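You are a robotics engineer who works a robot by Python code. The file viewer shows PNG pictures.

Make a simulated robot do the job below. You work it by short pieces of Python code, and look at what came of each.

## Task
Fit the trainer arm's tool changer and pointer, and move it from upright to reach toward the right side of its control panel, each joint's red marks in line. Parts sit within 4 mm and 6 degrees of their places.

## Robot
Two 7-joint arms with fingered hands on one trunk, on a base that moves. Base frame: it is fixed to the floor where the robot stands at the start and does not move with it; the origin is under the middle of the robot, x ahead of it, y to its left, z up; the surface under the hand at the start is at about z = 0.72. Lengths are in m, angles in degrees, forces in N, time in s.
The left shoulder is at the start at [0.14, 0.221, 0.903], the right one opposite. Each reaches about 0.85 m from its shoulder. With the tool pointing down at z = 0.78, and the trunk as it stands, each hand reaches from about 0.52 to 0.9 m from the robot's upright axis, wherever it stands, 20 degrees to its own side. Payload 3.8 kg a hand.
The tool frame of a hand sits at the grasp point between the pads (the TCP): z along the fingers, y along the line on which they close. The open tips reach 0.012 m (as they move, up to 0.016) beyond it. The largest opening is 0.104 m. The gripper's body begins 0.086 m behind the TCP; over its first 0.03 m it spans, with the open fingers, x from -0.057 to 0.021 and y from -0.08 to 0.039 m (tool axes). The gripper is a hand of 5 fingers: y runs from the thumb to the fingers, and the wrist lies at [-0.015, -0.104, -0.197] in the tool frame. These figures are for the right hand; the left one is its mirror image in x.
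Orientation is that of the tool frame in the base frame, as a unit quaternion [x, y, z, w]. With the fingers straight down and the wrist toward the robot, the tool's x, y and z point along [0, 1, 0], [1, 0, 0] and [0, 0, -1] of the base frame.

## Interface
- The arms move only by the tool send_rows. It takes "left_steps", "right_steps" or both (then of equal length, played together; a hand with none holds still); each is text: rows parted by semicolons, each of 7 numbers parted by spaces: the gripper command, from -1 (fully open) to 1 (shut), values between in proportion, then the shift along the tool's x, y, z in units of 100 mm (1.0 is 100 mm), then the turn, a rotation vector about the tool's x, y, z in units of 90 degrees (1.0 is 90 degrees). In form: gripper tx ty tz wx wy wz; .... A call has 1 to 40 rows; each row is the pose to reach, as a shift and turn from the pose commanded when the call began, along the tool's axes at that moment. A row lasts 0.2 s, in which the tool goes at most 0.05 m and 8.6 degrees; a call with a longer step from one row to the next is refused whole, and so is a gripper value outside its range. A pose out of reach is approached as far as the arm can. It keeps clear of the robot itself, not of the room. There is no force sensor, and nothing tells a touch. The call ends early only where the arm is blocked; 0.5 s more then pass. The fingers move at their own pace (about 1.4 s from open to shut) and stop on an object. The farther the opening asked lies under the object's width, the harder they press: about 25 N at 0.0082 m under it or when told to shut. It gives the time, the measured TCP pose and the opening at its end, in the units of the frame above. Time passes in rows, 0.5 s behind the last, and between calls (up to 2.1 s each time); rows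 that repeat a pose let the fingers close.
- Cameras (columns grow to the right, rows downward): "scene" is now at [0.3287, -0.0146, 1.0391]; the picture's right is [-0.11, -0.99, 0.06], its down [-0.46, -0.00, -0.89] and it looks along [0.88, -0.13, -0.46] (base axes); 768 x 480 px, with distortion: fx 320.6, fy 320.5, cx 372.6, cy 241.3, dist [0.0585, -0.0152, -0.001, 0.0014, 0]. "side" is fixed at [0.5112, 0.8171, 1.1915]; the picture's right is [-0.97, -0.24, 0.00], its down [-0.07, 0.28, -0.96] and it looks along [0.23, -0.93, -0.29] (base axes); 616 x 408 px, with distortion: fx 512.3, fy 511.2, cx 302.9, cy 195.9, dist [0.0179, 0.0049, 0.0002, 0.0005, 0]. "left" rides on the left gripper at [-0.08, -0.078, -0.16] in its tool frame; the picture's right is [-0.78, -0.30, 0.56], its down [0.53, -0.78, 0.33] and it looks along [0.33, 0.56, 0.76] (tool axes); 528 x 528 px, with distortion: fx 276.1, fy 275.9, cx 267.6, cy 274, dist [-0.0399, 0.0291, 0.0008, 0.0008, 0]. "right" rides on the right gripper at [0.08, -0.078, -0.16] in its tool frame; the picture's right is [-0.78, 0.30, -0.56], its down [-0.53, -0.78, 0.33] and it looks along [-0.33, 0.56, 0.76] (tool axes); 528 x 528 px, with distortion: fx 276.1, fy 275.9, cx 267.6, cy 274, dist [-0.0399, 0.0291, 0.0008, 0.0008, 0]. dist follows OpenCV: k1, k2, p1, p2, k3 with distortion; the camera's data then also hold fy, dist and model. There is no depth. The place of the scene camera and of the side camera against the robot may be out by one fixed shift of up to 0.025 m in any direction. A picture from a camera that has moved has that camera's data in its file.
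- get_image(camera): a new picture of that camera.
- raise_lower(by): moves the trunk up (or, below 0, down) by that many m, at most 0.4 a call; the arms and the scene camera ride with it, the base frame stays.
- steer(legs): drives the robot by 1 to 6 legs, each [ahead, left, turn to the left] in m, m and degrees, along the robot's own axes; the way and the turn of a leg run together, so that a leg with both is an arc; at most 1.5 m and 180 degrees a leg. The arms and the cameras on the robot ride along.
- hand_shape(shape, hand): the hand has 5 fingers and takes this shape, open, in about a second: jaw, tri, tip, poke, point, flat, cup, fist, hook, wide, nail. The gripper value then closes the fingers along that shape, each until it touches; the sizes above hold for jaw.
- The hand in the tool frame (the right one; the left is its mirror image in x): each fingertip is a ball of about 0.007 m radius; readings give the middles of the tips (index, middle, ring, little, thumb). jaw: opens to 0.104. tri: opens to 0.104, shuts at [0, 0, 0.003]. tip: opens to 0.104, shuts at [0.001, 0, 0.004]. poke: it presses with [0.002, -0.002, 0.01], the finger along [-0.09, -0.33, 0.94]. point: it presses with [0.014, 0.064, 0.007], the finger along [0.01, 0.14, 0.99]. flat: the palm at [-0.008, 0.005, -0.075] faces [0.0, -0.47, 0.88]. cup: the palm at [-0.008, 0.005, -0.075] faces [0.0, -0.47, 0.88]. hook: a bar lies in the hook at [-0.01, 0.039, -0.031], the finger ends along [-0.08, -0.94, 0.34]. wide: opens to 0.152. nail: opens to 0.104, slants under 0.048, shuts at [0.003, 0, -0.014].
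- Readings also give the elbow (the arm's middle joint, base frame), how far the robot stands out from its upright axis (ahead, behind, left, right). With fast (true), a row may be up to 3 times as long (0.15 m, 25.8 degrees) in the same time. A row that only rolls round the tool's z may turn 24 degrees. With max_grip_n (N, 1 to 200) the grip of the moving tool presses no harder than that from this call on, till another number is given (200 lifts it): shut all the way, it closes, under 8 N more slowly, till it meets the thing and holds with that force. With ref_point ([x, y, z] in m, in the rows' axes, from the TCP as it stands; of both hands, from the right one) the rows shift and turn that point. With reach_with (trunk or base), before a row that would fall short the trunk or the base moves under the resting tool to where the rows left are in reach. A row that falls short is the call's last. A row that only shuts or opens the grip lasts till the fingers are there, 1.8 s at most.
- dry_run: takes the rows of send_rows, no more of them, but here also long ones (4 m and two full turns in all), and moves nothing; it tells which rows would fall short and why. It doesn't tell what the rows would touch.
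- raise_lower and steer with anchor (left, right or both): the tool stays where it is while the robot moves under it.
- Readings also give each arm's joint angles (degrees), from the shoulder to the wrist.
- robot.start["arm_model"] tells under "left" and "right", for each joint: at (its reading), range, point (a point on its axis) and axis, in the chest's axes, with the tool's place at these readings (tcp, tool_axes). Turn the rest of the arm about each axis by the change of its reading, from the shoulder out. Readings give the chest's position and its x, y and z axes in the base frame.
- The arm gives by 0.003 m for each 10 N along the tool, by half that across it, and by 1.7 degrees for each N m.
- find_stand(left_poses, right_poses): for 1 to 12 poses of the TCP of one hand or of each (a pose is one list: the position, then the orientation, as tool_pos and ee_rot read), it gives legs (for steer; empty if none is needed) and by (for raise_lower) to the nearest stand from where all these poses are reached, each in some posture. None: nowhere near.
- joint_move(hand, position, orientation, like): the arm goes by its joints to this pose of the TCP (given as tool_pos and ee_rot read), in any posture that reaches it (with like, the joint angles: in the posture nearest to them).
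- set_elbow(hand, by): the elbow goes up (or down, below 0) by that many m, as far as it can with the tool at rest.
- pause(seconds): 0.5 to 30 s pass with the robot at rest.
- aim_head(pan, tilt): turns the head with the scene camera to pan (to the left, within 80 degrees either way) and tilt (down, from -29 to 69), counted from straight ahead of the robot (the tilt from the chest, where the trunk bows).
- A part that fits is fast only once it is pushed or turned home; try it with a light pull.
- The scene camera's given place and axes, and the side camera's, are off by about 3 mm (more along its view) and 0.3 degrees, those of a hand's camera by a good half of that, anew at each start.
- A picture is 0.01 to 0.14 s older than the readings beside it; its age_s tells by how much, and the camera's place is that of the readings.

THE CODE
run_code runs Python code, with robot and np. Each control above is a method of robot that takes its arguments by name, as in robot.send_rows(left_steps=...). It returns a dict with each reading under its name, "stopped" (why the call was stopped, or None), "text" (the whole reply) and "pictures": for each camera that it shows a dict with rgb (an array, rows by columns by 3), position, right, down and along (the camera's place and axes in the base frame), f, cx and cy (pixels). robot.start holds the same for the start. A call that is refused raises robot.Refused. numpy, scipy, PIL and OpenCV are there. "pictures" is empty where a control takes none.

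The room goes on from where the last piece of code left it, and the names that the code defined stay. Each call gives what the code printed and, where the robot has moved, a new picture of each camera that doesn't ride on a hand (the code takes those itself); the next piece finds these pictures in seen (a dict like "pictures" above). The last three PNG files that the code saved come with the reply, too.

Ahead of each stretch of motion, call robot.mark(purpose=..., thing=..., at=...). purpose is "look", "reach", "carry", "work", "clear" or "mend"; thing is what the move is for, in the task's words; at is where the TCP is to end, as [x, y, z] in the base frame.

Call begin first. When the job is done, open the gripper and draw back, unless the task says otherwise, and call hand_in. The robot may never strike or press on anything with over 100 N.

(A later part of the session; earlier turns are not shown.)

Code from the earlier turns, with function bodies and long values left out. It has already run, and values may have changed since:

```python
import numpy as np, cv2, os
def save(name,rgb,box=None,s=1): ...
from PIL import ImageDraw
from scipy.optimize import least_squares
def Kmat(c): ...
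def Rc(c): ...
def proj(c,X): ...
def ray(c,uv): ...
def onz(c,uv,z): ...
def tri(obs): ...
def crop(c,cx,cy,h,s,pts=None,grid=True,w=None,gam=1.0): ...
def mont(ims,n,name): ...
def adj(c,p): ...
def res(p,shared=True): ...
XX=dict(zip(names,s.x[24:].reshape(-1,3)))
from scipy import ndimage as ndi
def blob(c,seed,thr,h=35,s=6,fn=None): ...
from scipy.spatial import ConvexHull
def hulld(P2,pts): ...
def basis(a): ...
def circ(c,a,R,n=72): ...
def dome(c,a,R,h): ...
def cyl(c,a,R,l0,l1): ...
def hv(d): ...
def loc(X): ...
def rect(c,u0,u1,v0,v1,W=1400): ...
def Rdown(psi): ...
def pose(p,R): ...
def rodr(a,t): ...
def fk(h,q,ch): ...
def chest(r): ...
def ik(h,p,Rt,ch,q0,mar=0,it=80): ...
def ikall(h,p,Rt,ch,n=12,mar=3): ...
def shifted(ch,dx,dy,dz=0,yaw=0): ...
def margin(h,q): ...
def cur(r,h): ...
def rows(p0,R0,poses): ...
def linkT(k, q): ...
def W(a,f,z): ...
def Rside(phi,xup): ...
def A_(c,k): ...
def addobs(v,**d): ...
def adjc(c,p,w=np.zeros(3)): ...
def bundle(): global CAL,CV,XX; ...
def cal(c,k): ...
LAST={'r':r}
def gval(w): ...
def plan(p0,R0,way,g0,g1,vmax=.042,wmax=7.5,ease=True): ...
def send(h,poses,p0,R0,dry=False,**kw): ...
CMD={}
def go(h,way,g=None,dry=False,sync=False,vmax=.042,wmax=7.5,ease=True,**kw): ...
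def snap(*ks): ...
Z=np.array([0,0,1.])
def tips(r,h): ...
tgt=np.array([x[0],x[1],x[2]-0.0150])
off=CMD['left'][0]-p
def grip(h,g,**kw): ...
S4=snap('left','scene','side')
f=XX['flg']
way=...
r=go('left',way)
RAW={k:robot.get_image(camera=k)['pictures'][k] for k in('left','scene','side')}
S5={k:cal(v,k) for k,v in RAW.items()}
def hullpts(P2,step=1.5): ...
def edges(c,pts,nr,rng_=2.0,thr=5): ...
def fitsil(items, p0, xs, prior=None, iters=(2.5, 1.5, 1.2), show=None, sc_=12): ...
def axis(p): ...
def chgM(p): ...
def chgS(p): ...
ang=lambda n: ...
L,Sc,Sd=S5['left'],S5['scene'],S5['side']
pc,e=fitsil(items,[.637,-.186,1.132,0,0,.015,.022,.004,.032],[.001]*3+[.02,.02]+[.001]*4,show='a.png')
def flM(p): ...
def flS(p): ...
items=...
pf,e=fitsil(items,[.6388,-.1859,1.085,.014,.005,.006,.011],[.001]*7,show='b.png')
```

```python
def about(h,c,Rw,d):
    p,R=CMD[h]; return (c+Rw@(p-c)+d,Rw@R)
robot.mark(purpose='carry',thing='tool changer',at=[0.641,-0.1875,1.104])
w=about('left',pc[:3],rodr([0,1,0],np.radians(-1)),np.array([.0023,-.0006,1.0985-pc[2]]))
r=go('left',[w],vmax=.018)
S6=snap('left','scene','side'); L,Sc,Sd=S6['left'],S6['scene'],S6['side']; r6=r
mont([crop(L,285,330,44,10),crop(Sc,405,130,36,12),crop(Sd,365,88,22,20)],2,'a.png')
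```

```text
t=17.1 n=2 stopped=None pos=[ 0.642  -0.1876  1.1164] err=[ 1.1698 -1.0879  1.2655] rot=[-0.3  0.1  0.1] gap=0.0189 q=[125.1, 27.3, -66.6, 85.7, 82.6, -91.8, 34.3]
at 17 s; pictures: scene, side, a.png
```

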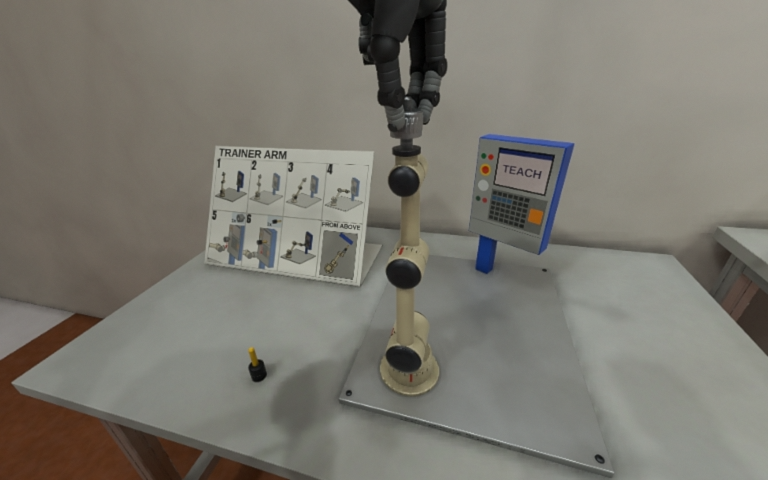

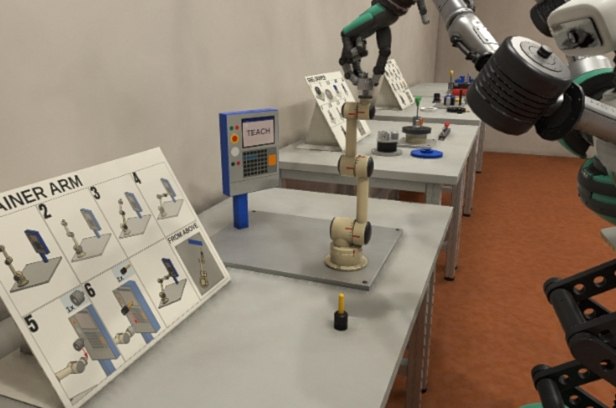

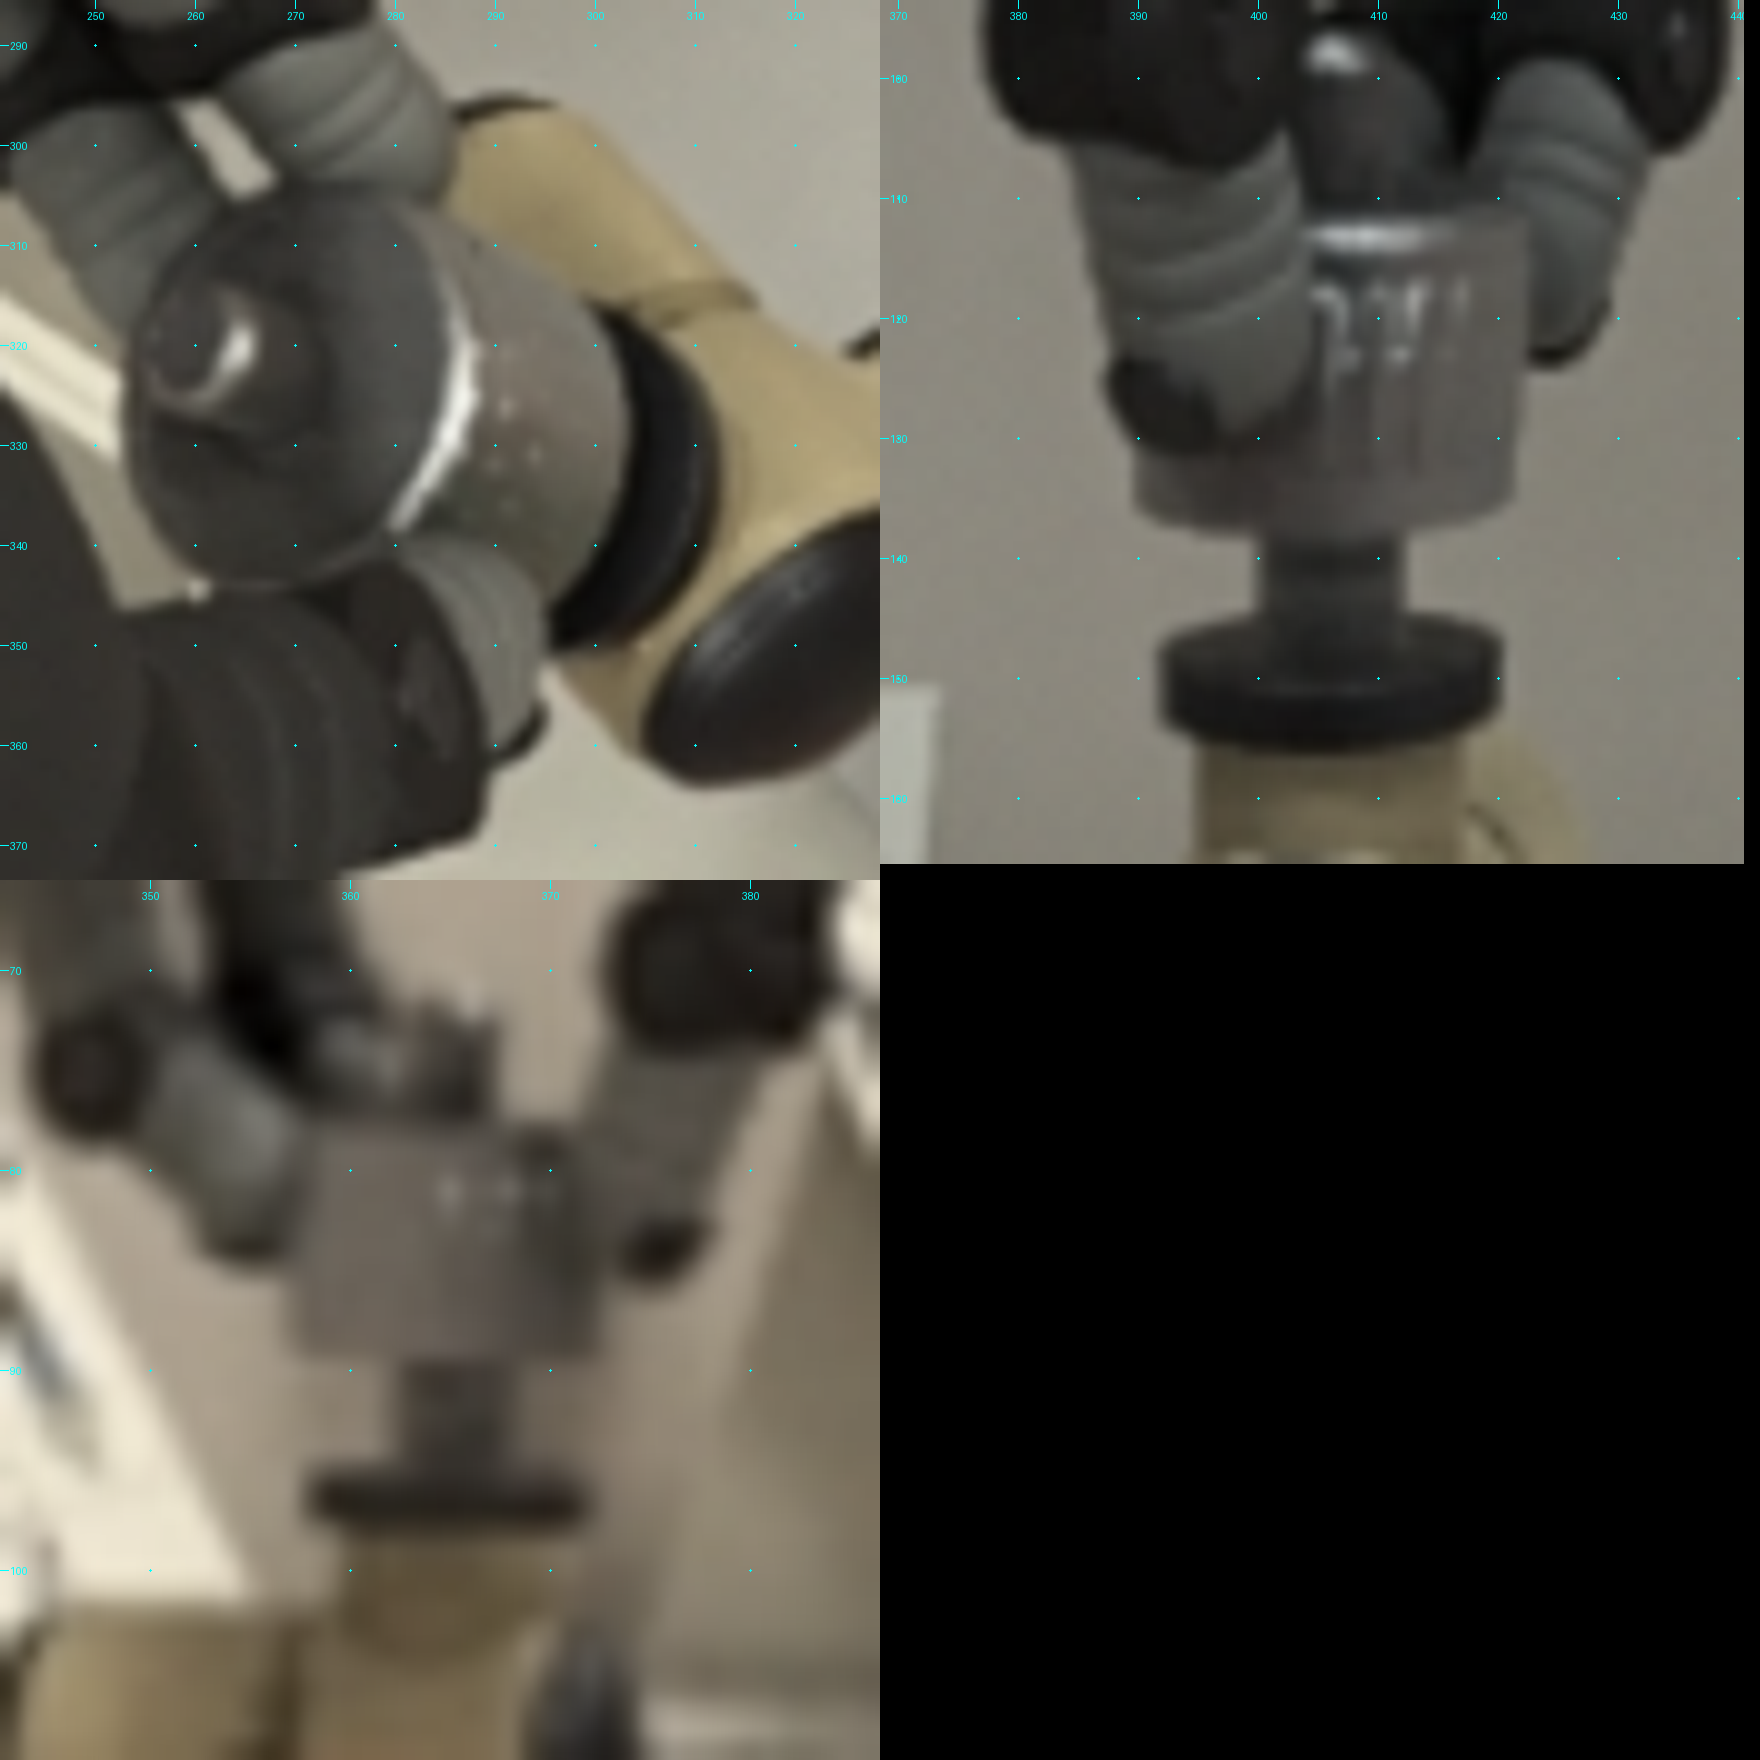

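```python
robot.mark(purpose='work',thing='tool changer',at=[0.641,-0.188,1.101])
p,R=CMD['left']; d=np.array([-.0007,-.0005,0])
ps=[(1,p+d+[0,0,-z],R) for z in(.001,.004,.007,.010,.013,.0155)]
r=send('left',ps,p,R); CMD['left']=(ps[-1][1],R); print(r['left_fingertips'])
S7=snap('left','scene','side'); L,Sc,Sd=S7['left'],S7['scene'],S7['side']
mont([crop(L,285,330,44,10),crop(Sc,405,140,36,12),crop(Sd,365,92,22,20)],2,'a.png')
```

```text
t=18.4 n=6 stopped=None pos=[ 0.6398 -0.187   1.1034] err=[-0.3302  0.0121  3.7655] rot=[-0.3 -0.4  0.1] gap=0.019 q=[123.6, 28.4, -66.7, 88.1, 81.7, -90.8, 35.2]
[[-0.0075, 0.0161, 0.0042], [0.0099, 0.0155, 0.0048], [0.0244, -0.0052, -0.0665], [0.0364, -0.0059, -0.0703], [0.0004, -0.0184, 0.0025]]
at 18 s; pictures: scene, side, a.png
```

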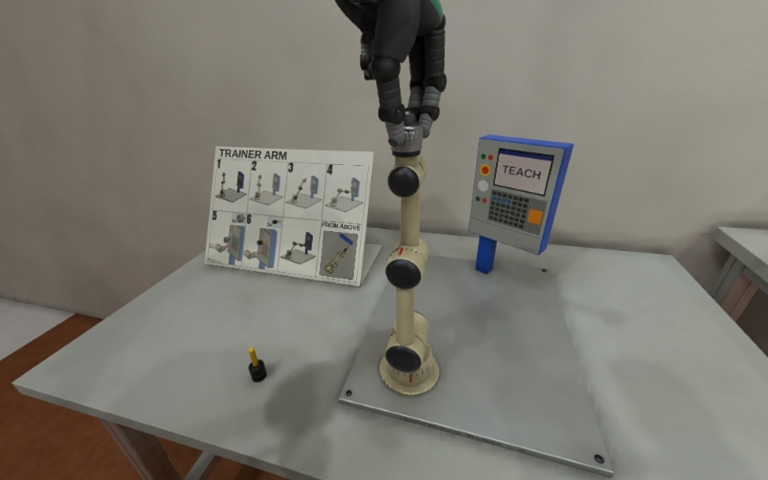

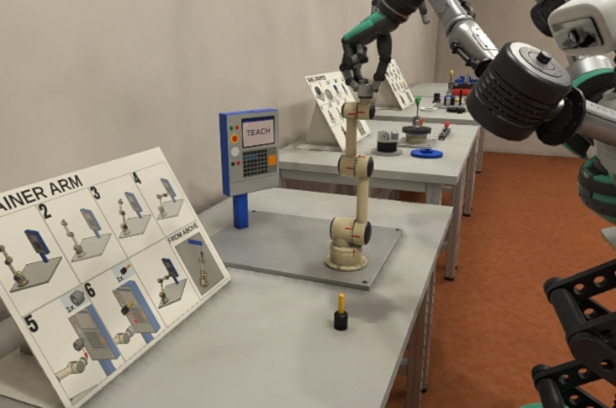

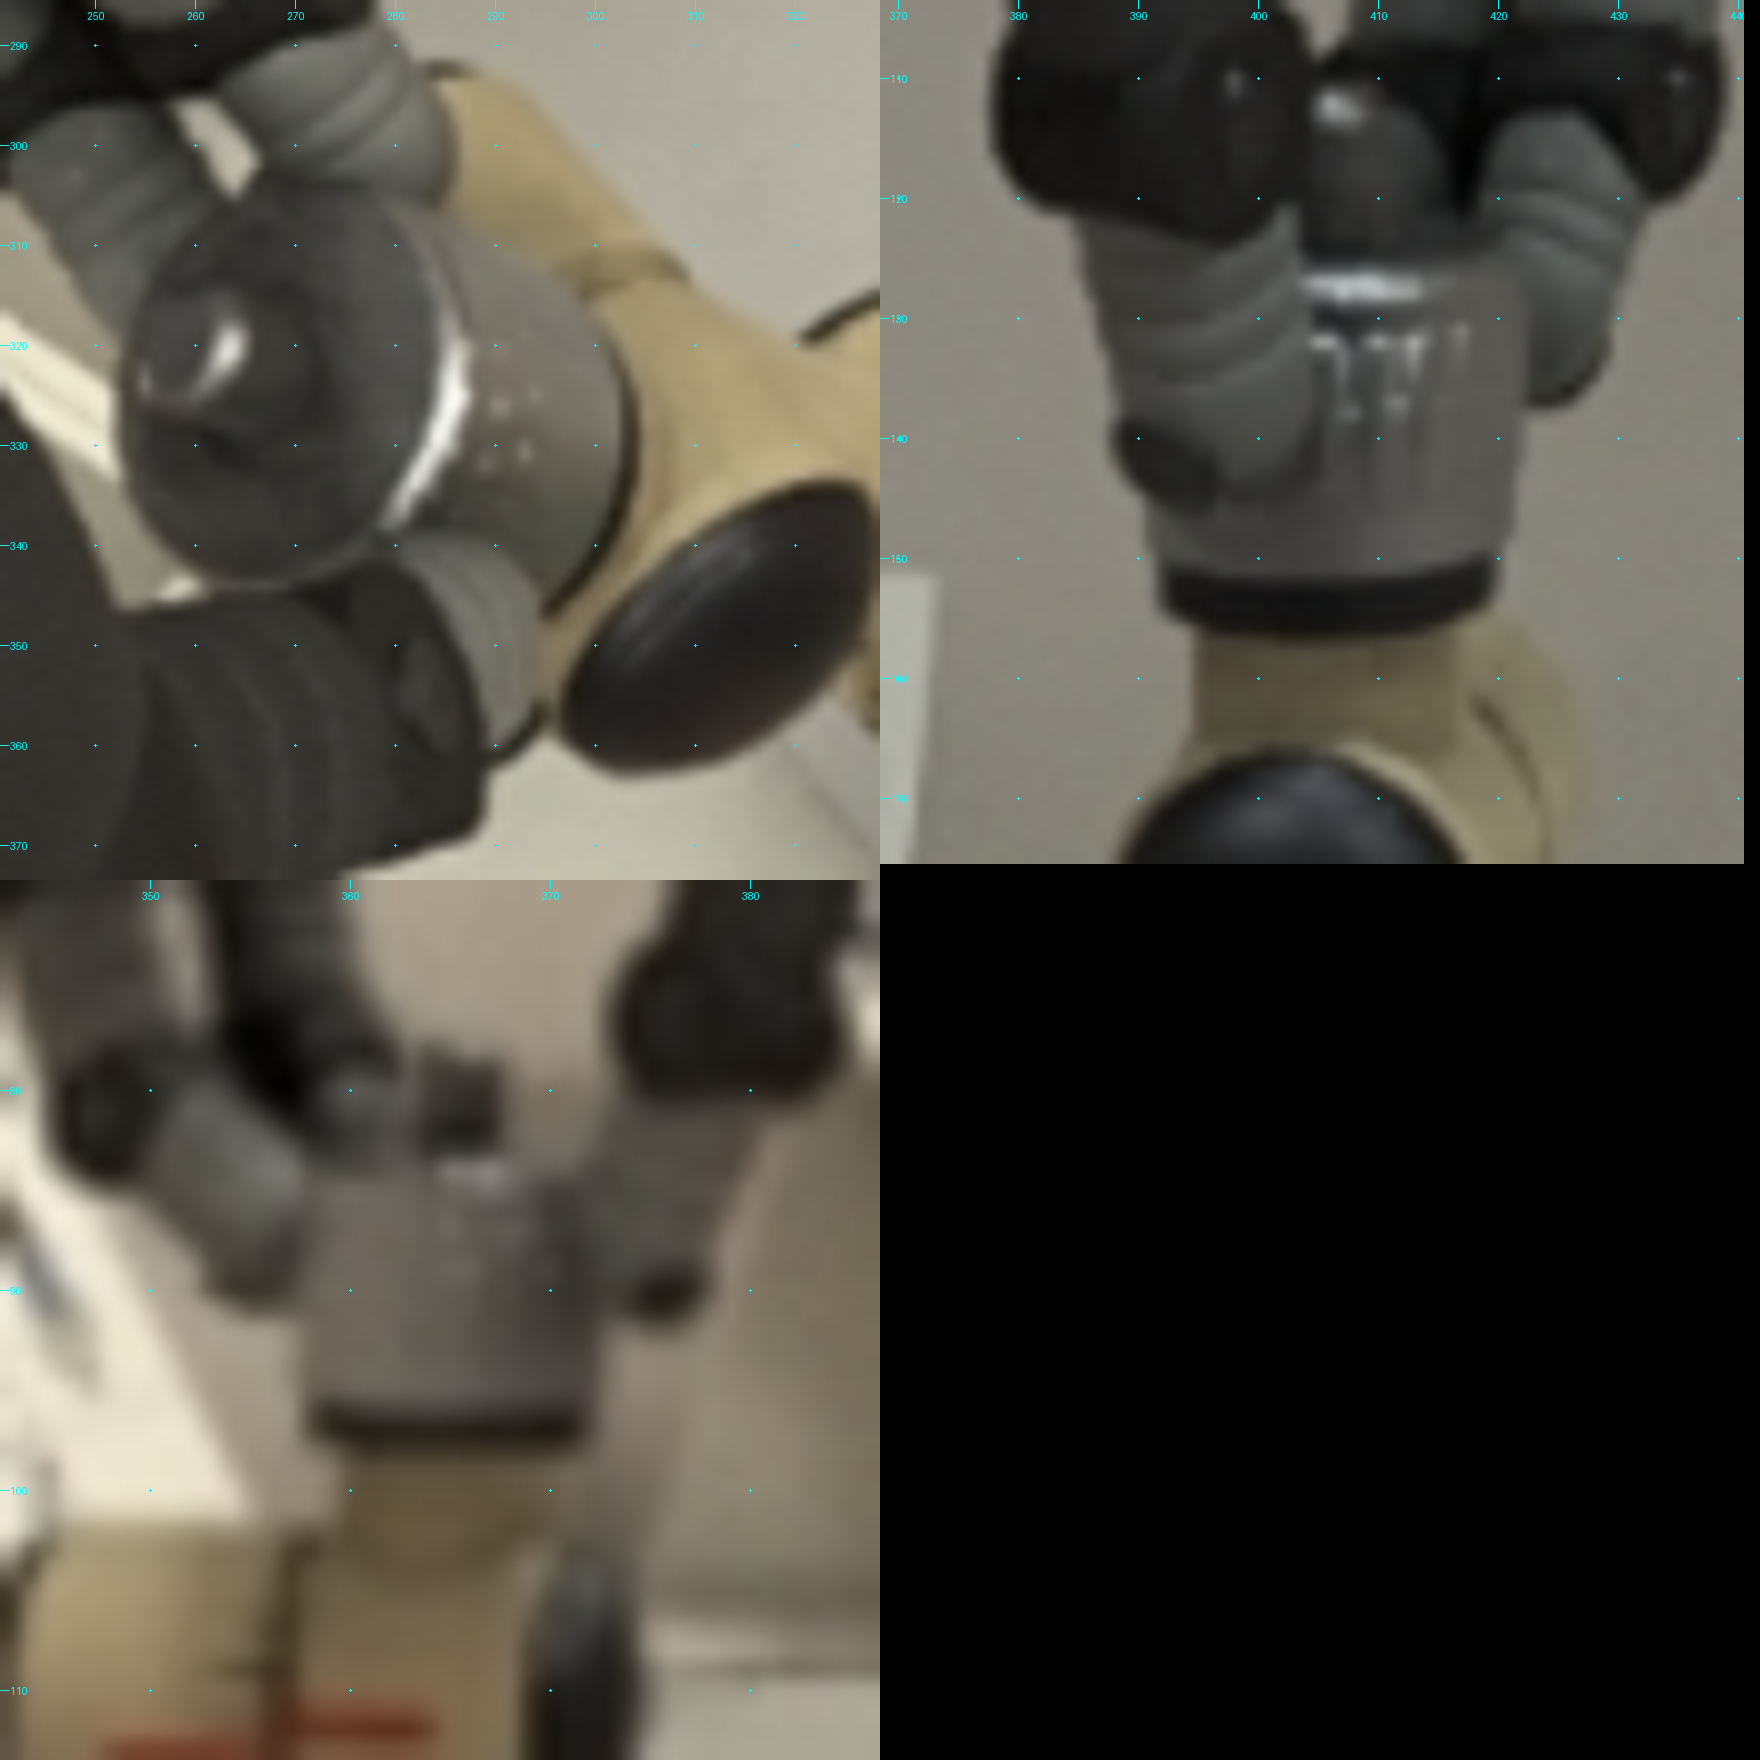

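```python
robot.mark(purpose='work',thing='tool changer',at=[0.640,-0.187,1.104])
p,R=CMD['left']; print(p)
ps=[(1,np.r_[p[:2],z],R) for z in(1.0965,1.0965,1.0995,1.1025,1.1050)]
r=send('left',ps,p,R); CMD['left']=(ps[-1][1],R); print(r['left_fingertips'])
S8=snap('left','scene','side')
mont([crop(S7['scene'],405,140,36,12),crop(S8['scene'],405,140,36,12),crop(S7['left'],285,330,44,10),crop(S8['left'],285,330,44,10)],2,'a.png')
```

```text
[ 0.6401 -0.187   1.0996]
t=19.8 n=5 stopped=None pos=[ 0.6396 -0.1872  1.1039] err=[-0.5302 -0.1879 -1.1   ] rot=[-0.1  0.   0.1] gap=0.019 q=[123.9, 28.0, -66.6, 87.7, 81.8, -91.4, 35.0]
[[-0.0075, 0.0161, 0.0042], [0.0099, 0.0155, 0.0048], [0.0244, -0.0052, -0.0665], [0.0364, -0.0059, -0.0703], [0.0004, -0.0184, 0.0025]]
at 20 s; pictures: scene, side, a.png
```

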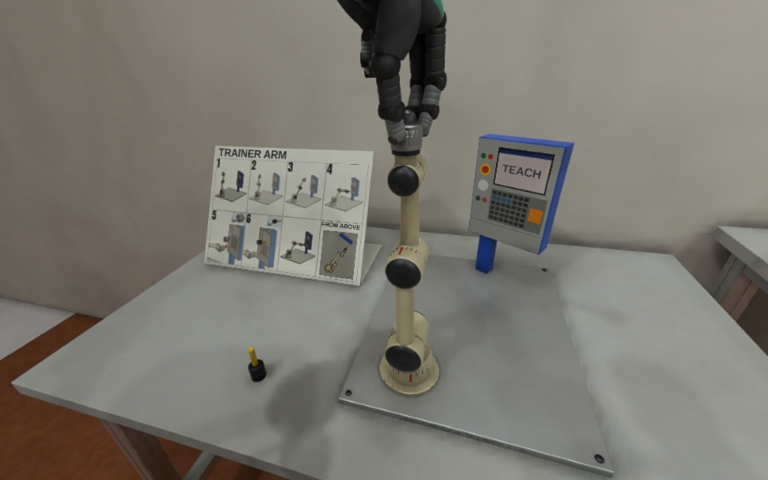

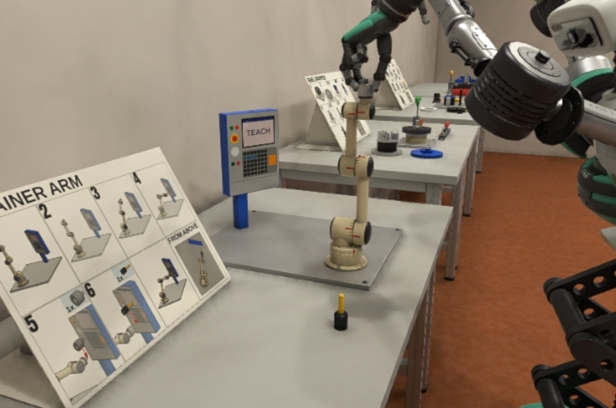

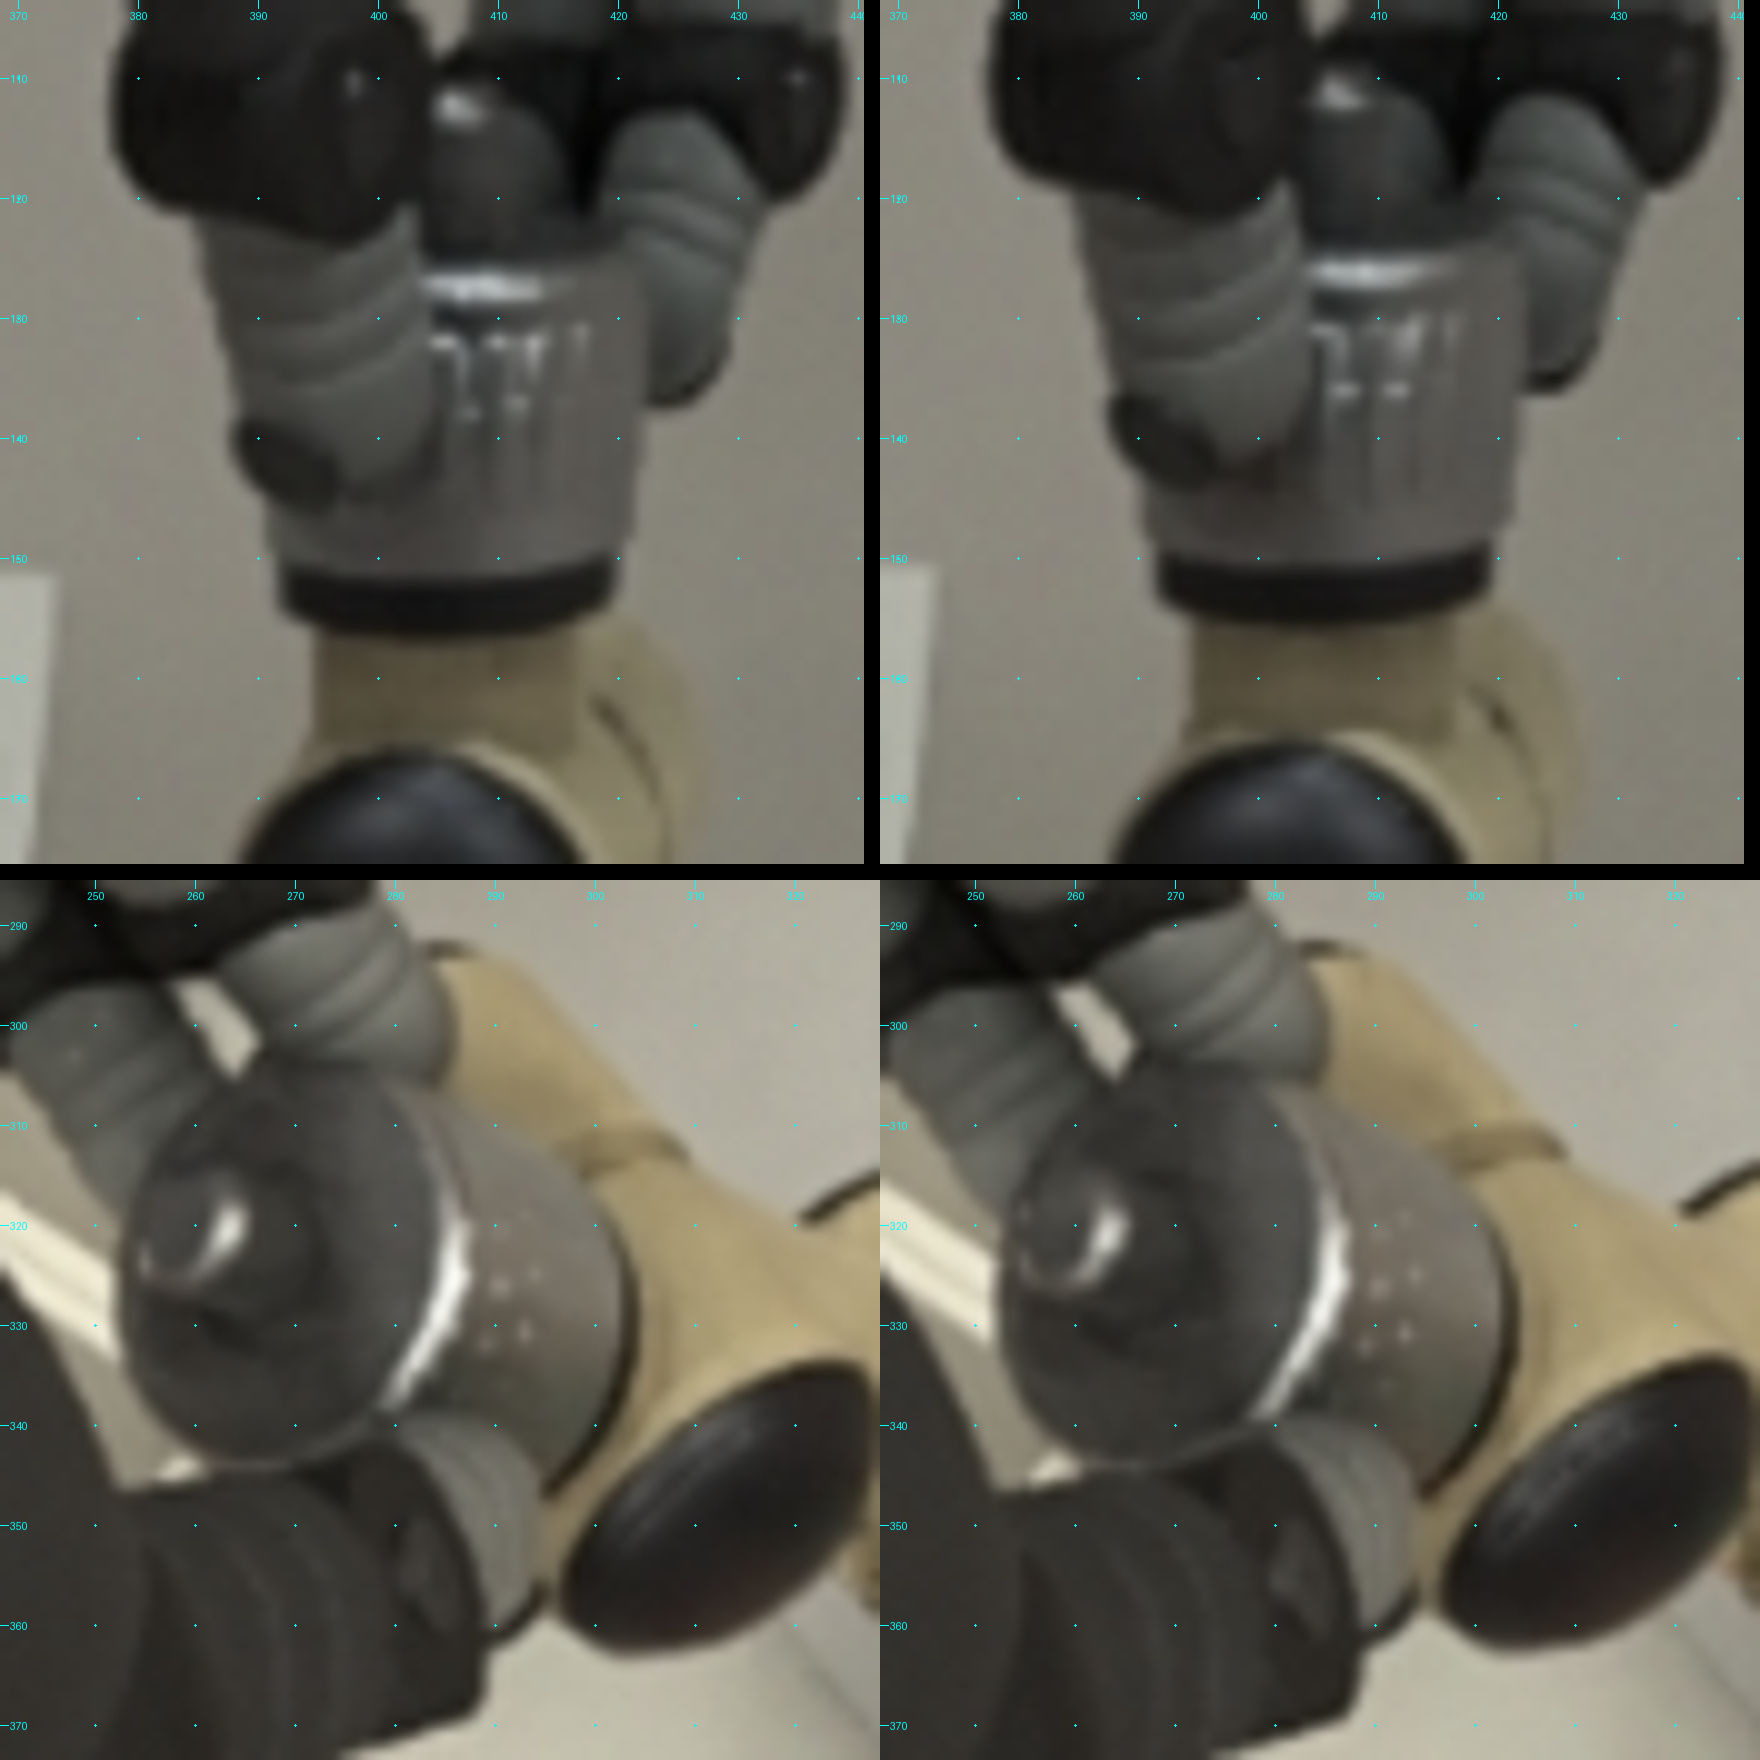

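```python
robot.mark(purpose='clear',thing='tool changer',at=[0.64,-0.187,1.14])
p,R=CMD['left']; g=gval(.05)
ps=[(g,p+[0,0,-.0015],R)]
r=send('left',ps,p,R); CMD['left']=(ps[-1][1],R)
x=XX['ptr']
way=[([.640,-.185,1.138],R),([.640,-.11,1.15],Rdown(-22)),([.64,.02,1.0],Rdown(-15)),([x[0],x[1],.83],Rdown(-12)),([x[0],x[1],.778],Rdown(-12))]
print(go('left',way,dry=True)) 
if r['left_finger_gap']>.04:
    robot.mark(purpose='reach',thing='pointer',at=[float(x[0]),float(x[1]),0.739])
    r=go('left',way); print(r['left_fingertips'])
RAW={k:robot.get_image(camera=k)['pictures'][k] for k in('left','scene','side')}; S9={k:cal(v,k) for k,v in RAW.items()}
M=np.vstack([circ([x[0],x[1],.7215],Z,.0115,40),circ([x[0],x[1],.7465],Z,.0115,40),circ(x,Z,.0045,16),tips(r,'left')])
mont([crop(S9['left'],285,330,44,10,proj(S9['left'],M)),crop(S9['scene'],405,140,36,12)],2,'a.png')
```

```text
t=20.5 n=1 stopped=None pos=[ 0.6397 -0.1865  1.1039] err=[-0.4302  0.5121  0.4   ] rot=[-0.1  0.   0.1] gap=0.0241 q=[123.8, 28.1, -66.6, 87.8, 81.7, -91.4, 35.0]
every row is in reach
at 21 s; pictures: scene, side, a.png
```

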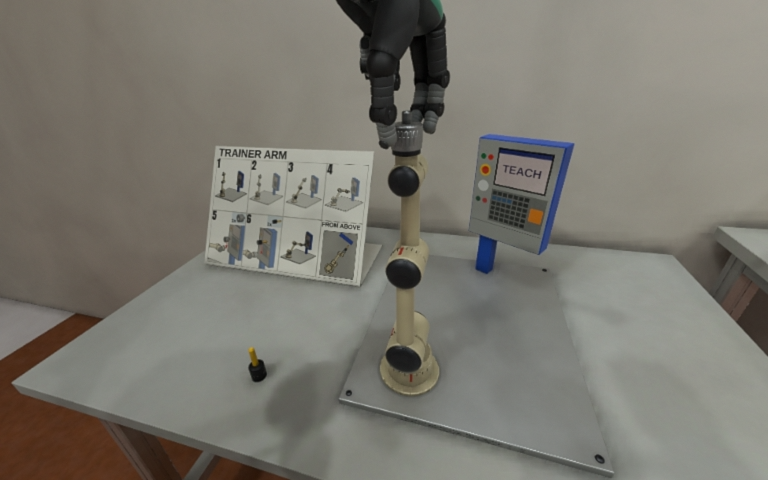

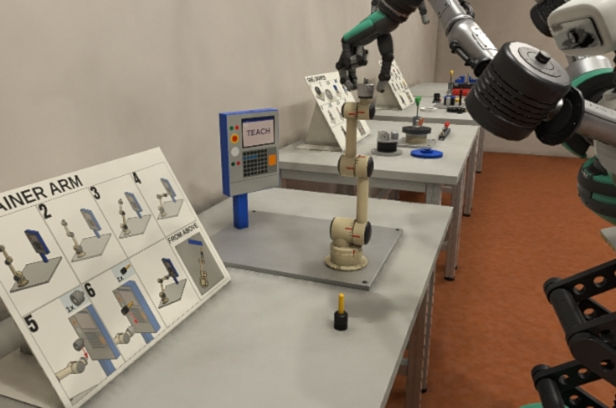

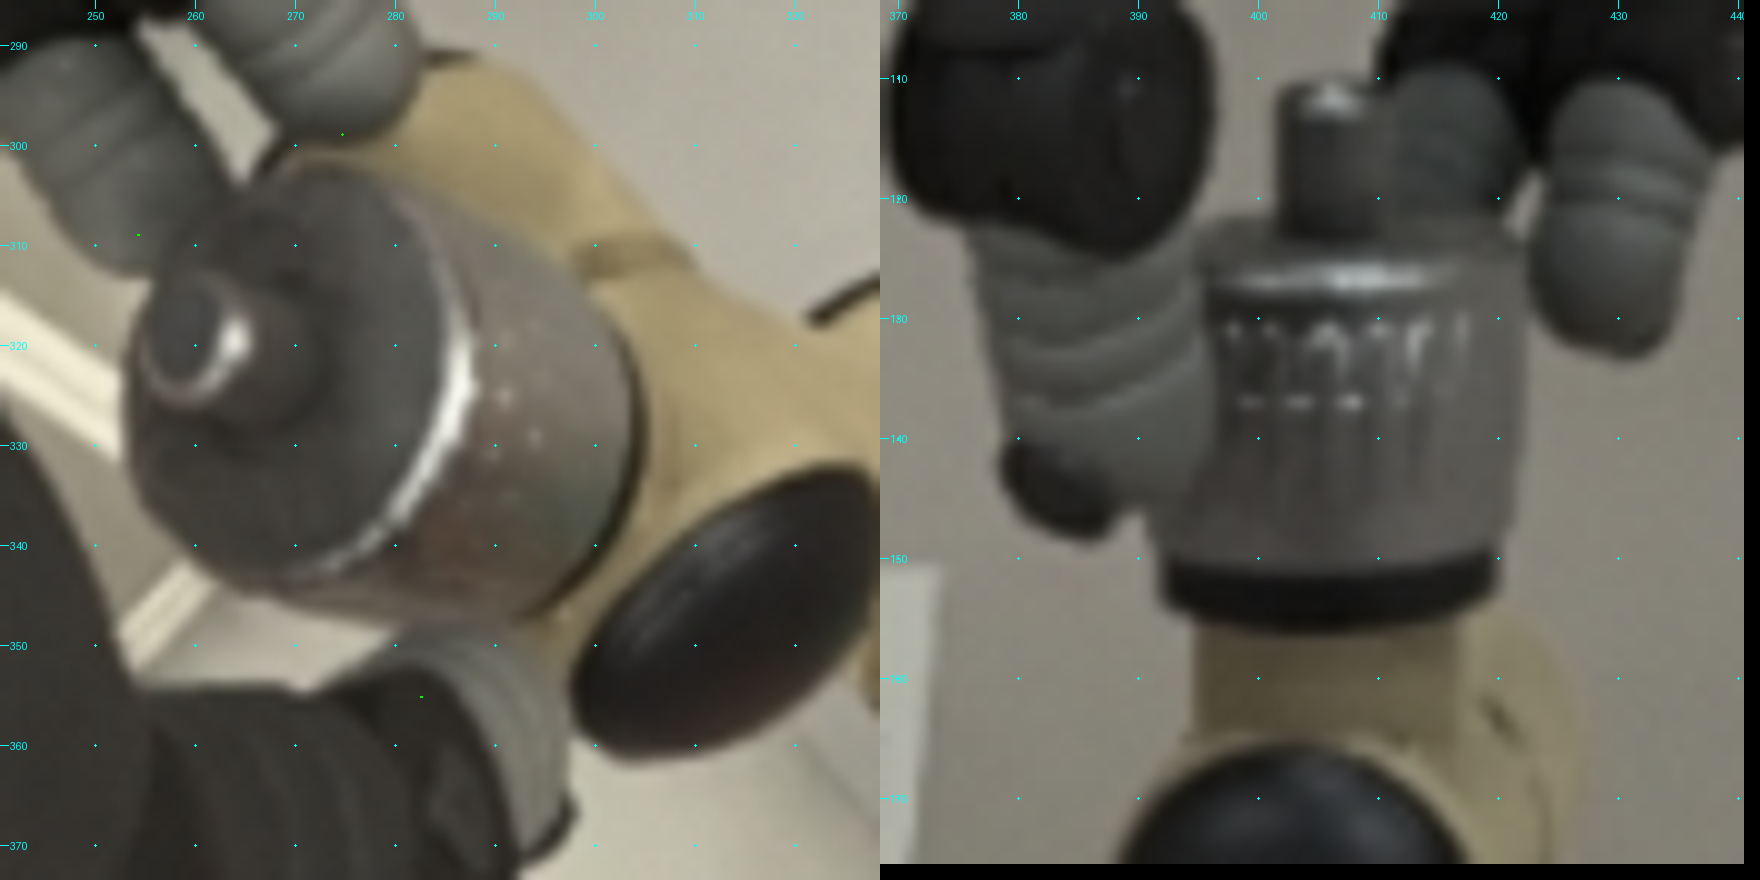

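```python
robot.mark(purpose='reach',thing='pointer',at=[float(x[0]),float(x[1]),0.739])
r=go('left',way); print(r['left_fingertips'])
RAW={k:robot.get_image(camera=k)['pictures'][k] for k in('left','scene','side')}; S9={k:cal(v,k) for k,v in RAW.items()}
M=np.vstack([circ([x[0],x[1],.7215],Z,.0115,40),circ([x[0],x[1],.7465],Z,.0115,40),circ(x,Z,.0045,16),tips(r,'left')])
mont([crop(S9['left'],290,330,44,10,proj(S9['left'],M)),crop(S9['scene'],405,140,36,12)],2,'a.png')
```

```text
t=24.4 n=15 stopped=None pos=[0.6396 0.0504 0.7779] err=[ 1.2664  0.3434 -0.1   ] rot=[-0.2  0.1 -0.2] gap=0.0495 q=[88.1, 73.1, -78.6, 112.9, 63.1, -54.1, 34.2]
[[-0.0081, 0.0314, 0.004], [0.009, 0.0321, 0.0041], [0.025, -0.0068, -0.0551], [0.0357, -0.0077, -0.0611], [0.0, -0.0334, 0.0028]]
at 24 s; pictures: scene, side, a.png
```

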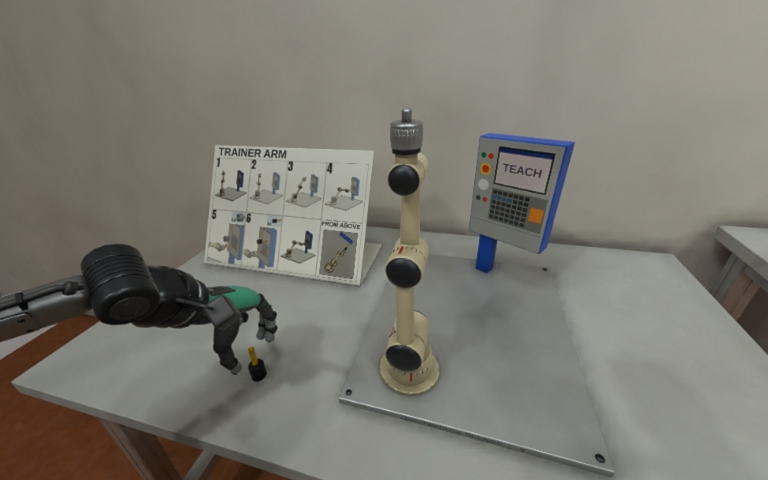

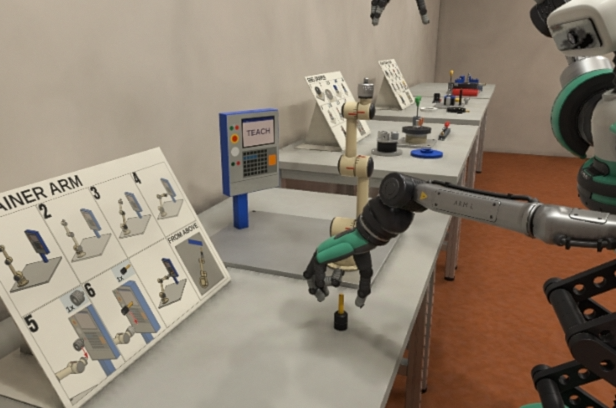

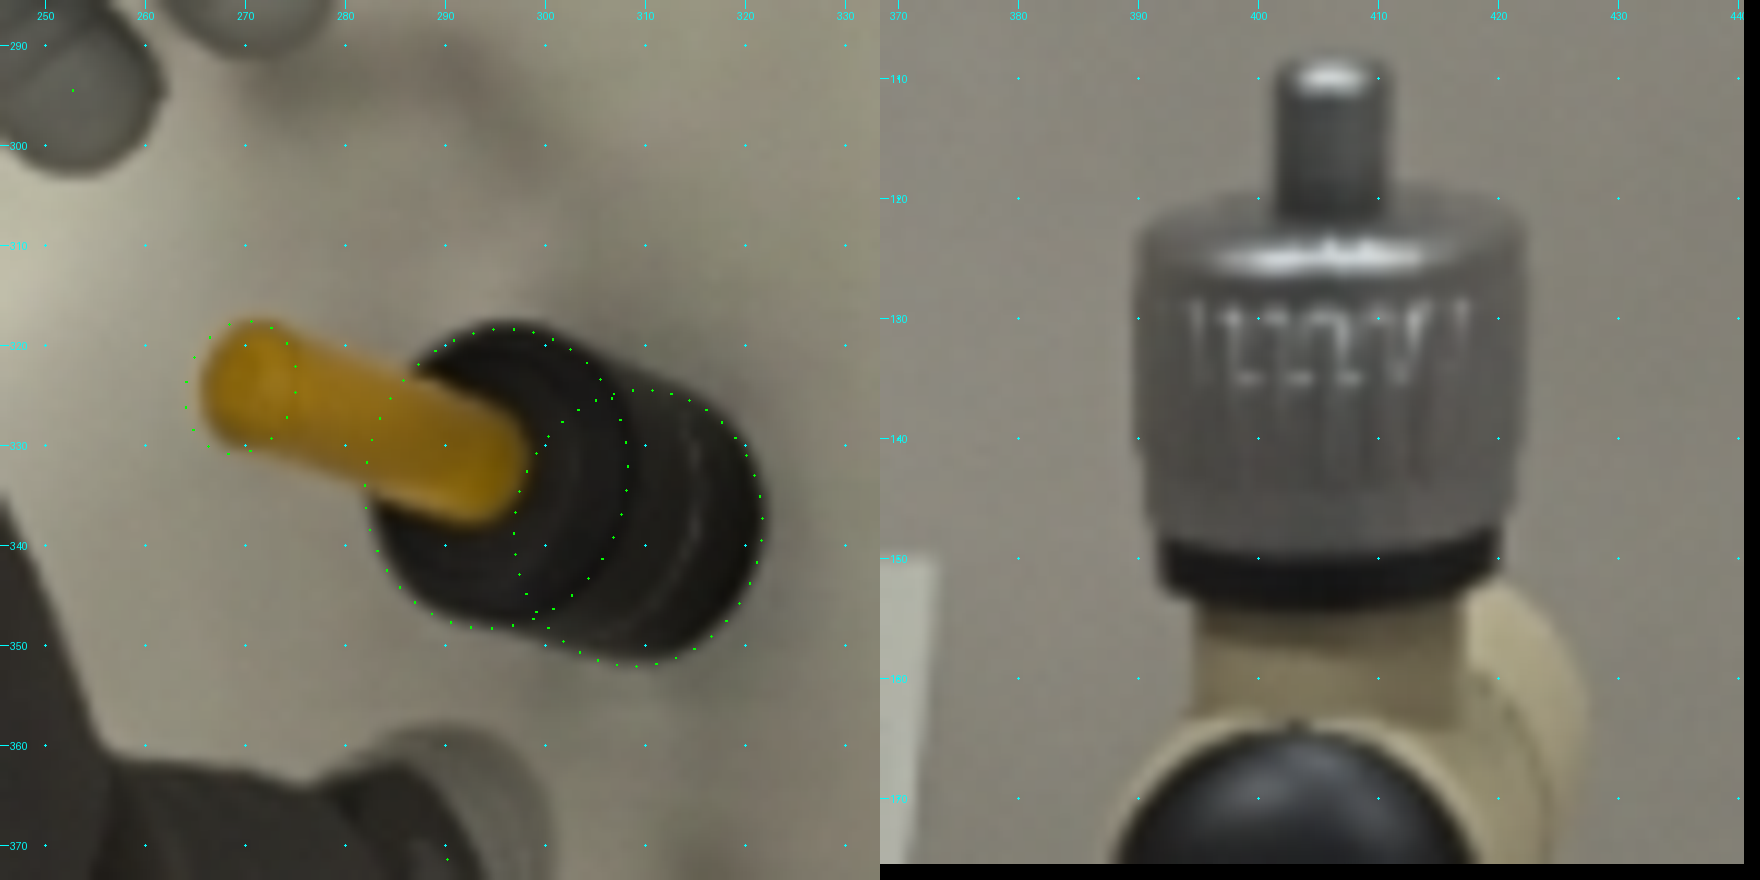

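```python
p,R=cur(LAST['r'],'left'); off=CMD['left'][0]-p
tgt=np.array([x[0]+.001,x[1]-.0004,.7402])
robot.mark(purpose='reach',thing='pointer',at=list(map(float,tgt)))
r=go('left',[(tgt+off,Rdown(-12))],vmax=.02)
r=grip('left',1); print(r['left_fingertips'])
S10=snap('left','scene','side')
mont([crop(S10['left'],268,325,55,8),crop(S10['side'],340,305,27,16)],2,'a.png')
```

```text
t=25.3 n=2 stopped=None pos=[0.6388 0.0493 0.7411] err=[ 0.7328 -0.0131  0.8   ] rot=[-0.2  0.1 -0.2] gap=0.0495 q=[84.2, 72.1, -80.2, 111.6, 58.5, -49.9, 36.3]
t=27.0 n=1 stopped=None pos=[0.6388 0.0496 0.7413] err=[0.7328 0.2869 1.    ] rot=[-0.2  0.1 -0.2] gap=0.0141 q=[84.2, 72.1, -80.2, 111.5, 58.5, -50.0, 36.3]
[[-0.0099, 0.0096, 0.0042], [0.0091, 0.0133, 0.0043], [0.0252, -0.0075, -0.0572], [0.0372, -0.0077, -0.0644], [0.0005, -0.0187, 0.0035]]
at 27 s; pictures: scene, side, a.png
```

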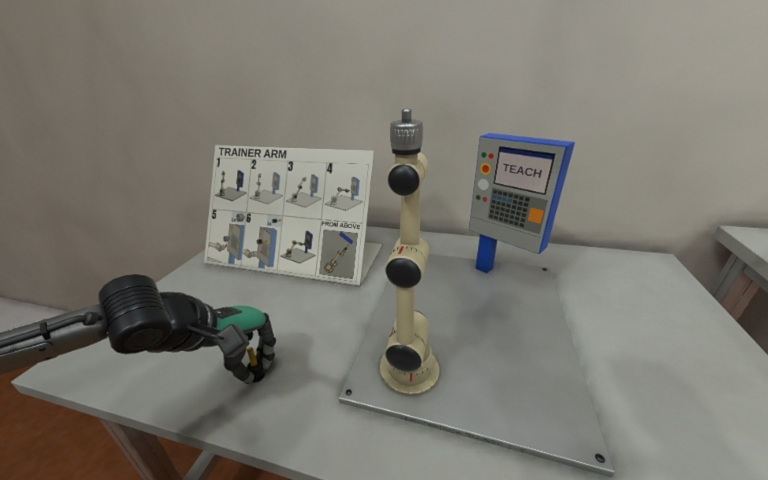

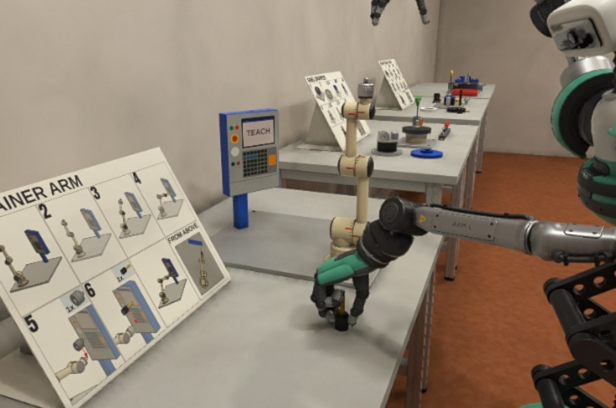

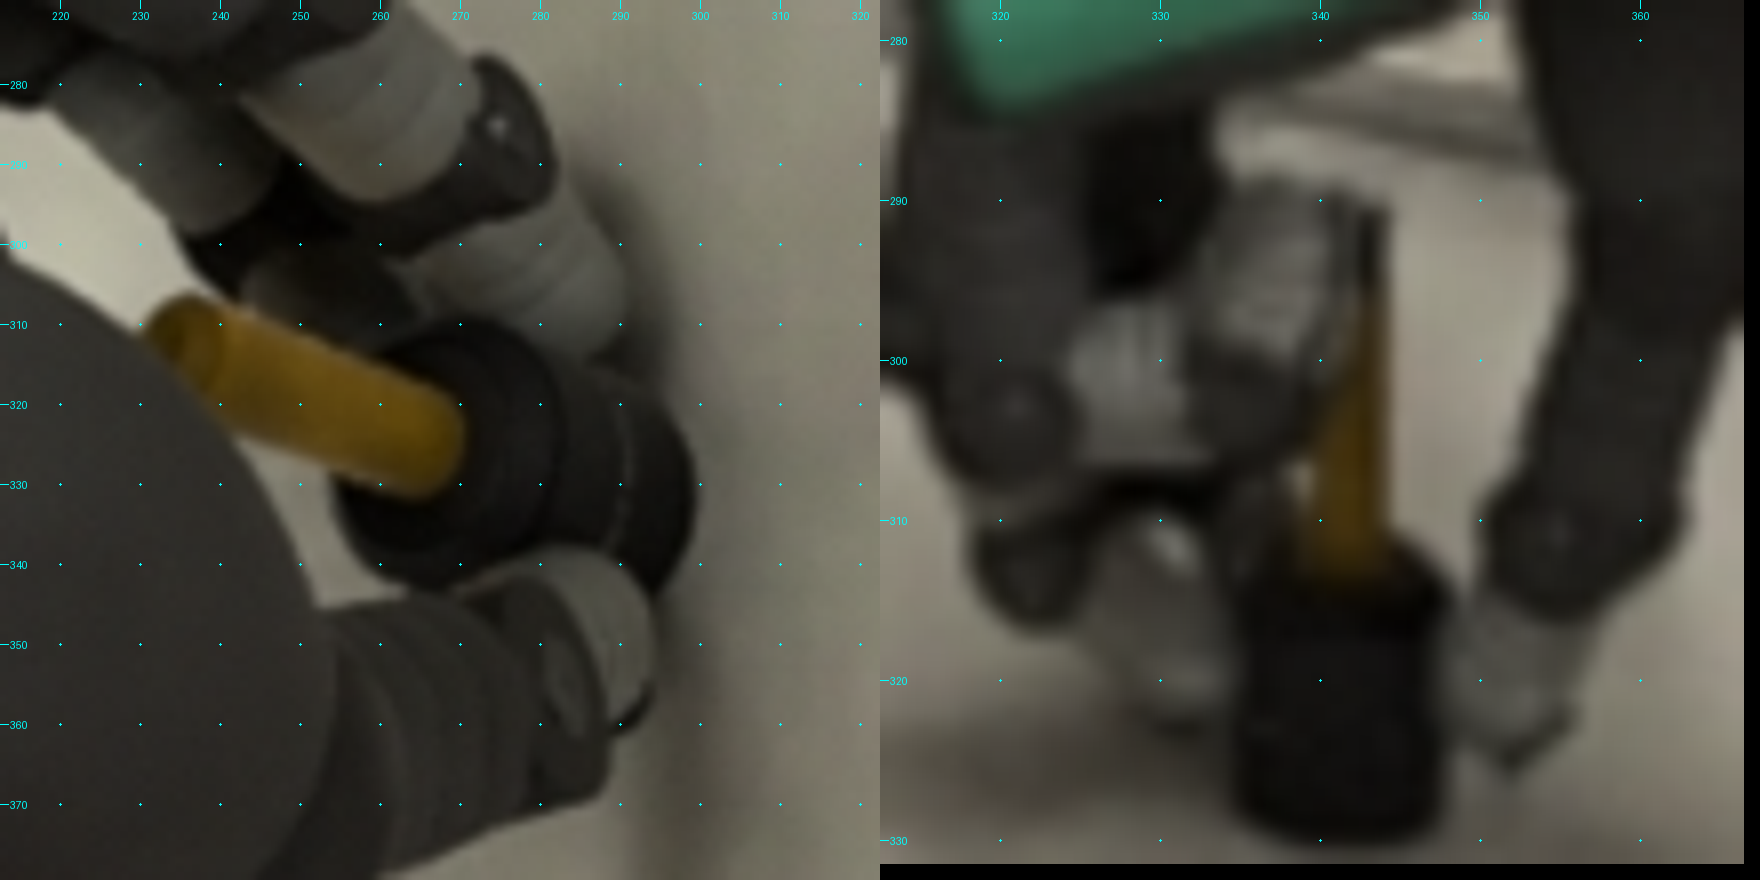

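```python
way=[([.638,.048,.82],Rdown(-12)),([.64,.0,1.07],Rdown(-18)),([.64,-.10,1.16],Rdown(-23)),([.6405,-.186,1.146],Rdown(-25))]
print(go('left',way,dry=True))
robot.mark(purpose='carry',thing='pointer',at=[0.641,-0.187,1.127])
r=go('left',way); print(r['left_fingertips'])
S11=snap('left','scene','side'); L,Sc,Sd=S11['left'],S11['scene'],S11['side']; r11=r
mont([crop(L,275,325,55,8),crop(Sc,405,90,55,8),crop(Sd,365,65,32,14)],2,'a.png')
```

```text
every row is in reach
t=30.5 n=15 stopped=None pos=[ 0.6401 -0.1884  1.1449] err=[-0.4 -2.4 -1.1] rot=[-0.1 -0.2 -0.2] gap=0.0 q=[130.1, 24.4, -66.8, 78.9, 85.4, -94.1, 31.6]
[[-0.0105, 0.001, 0.0035], [0.0097, 0.0007, 0.0024], [0.0249, -0.0068, -0.0632], [0.0359, -0.0085, -0.0685], [0.0002, -0.0008, 0.0002]]
at 31 s; pictures: scene, side, a.png
```

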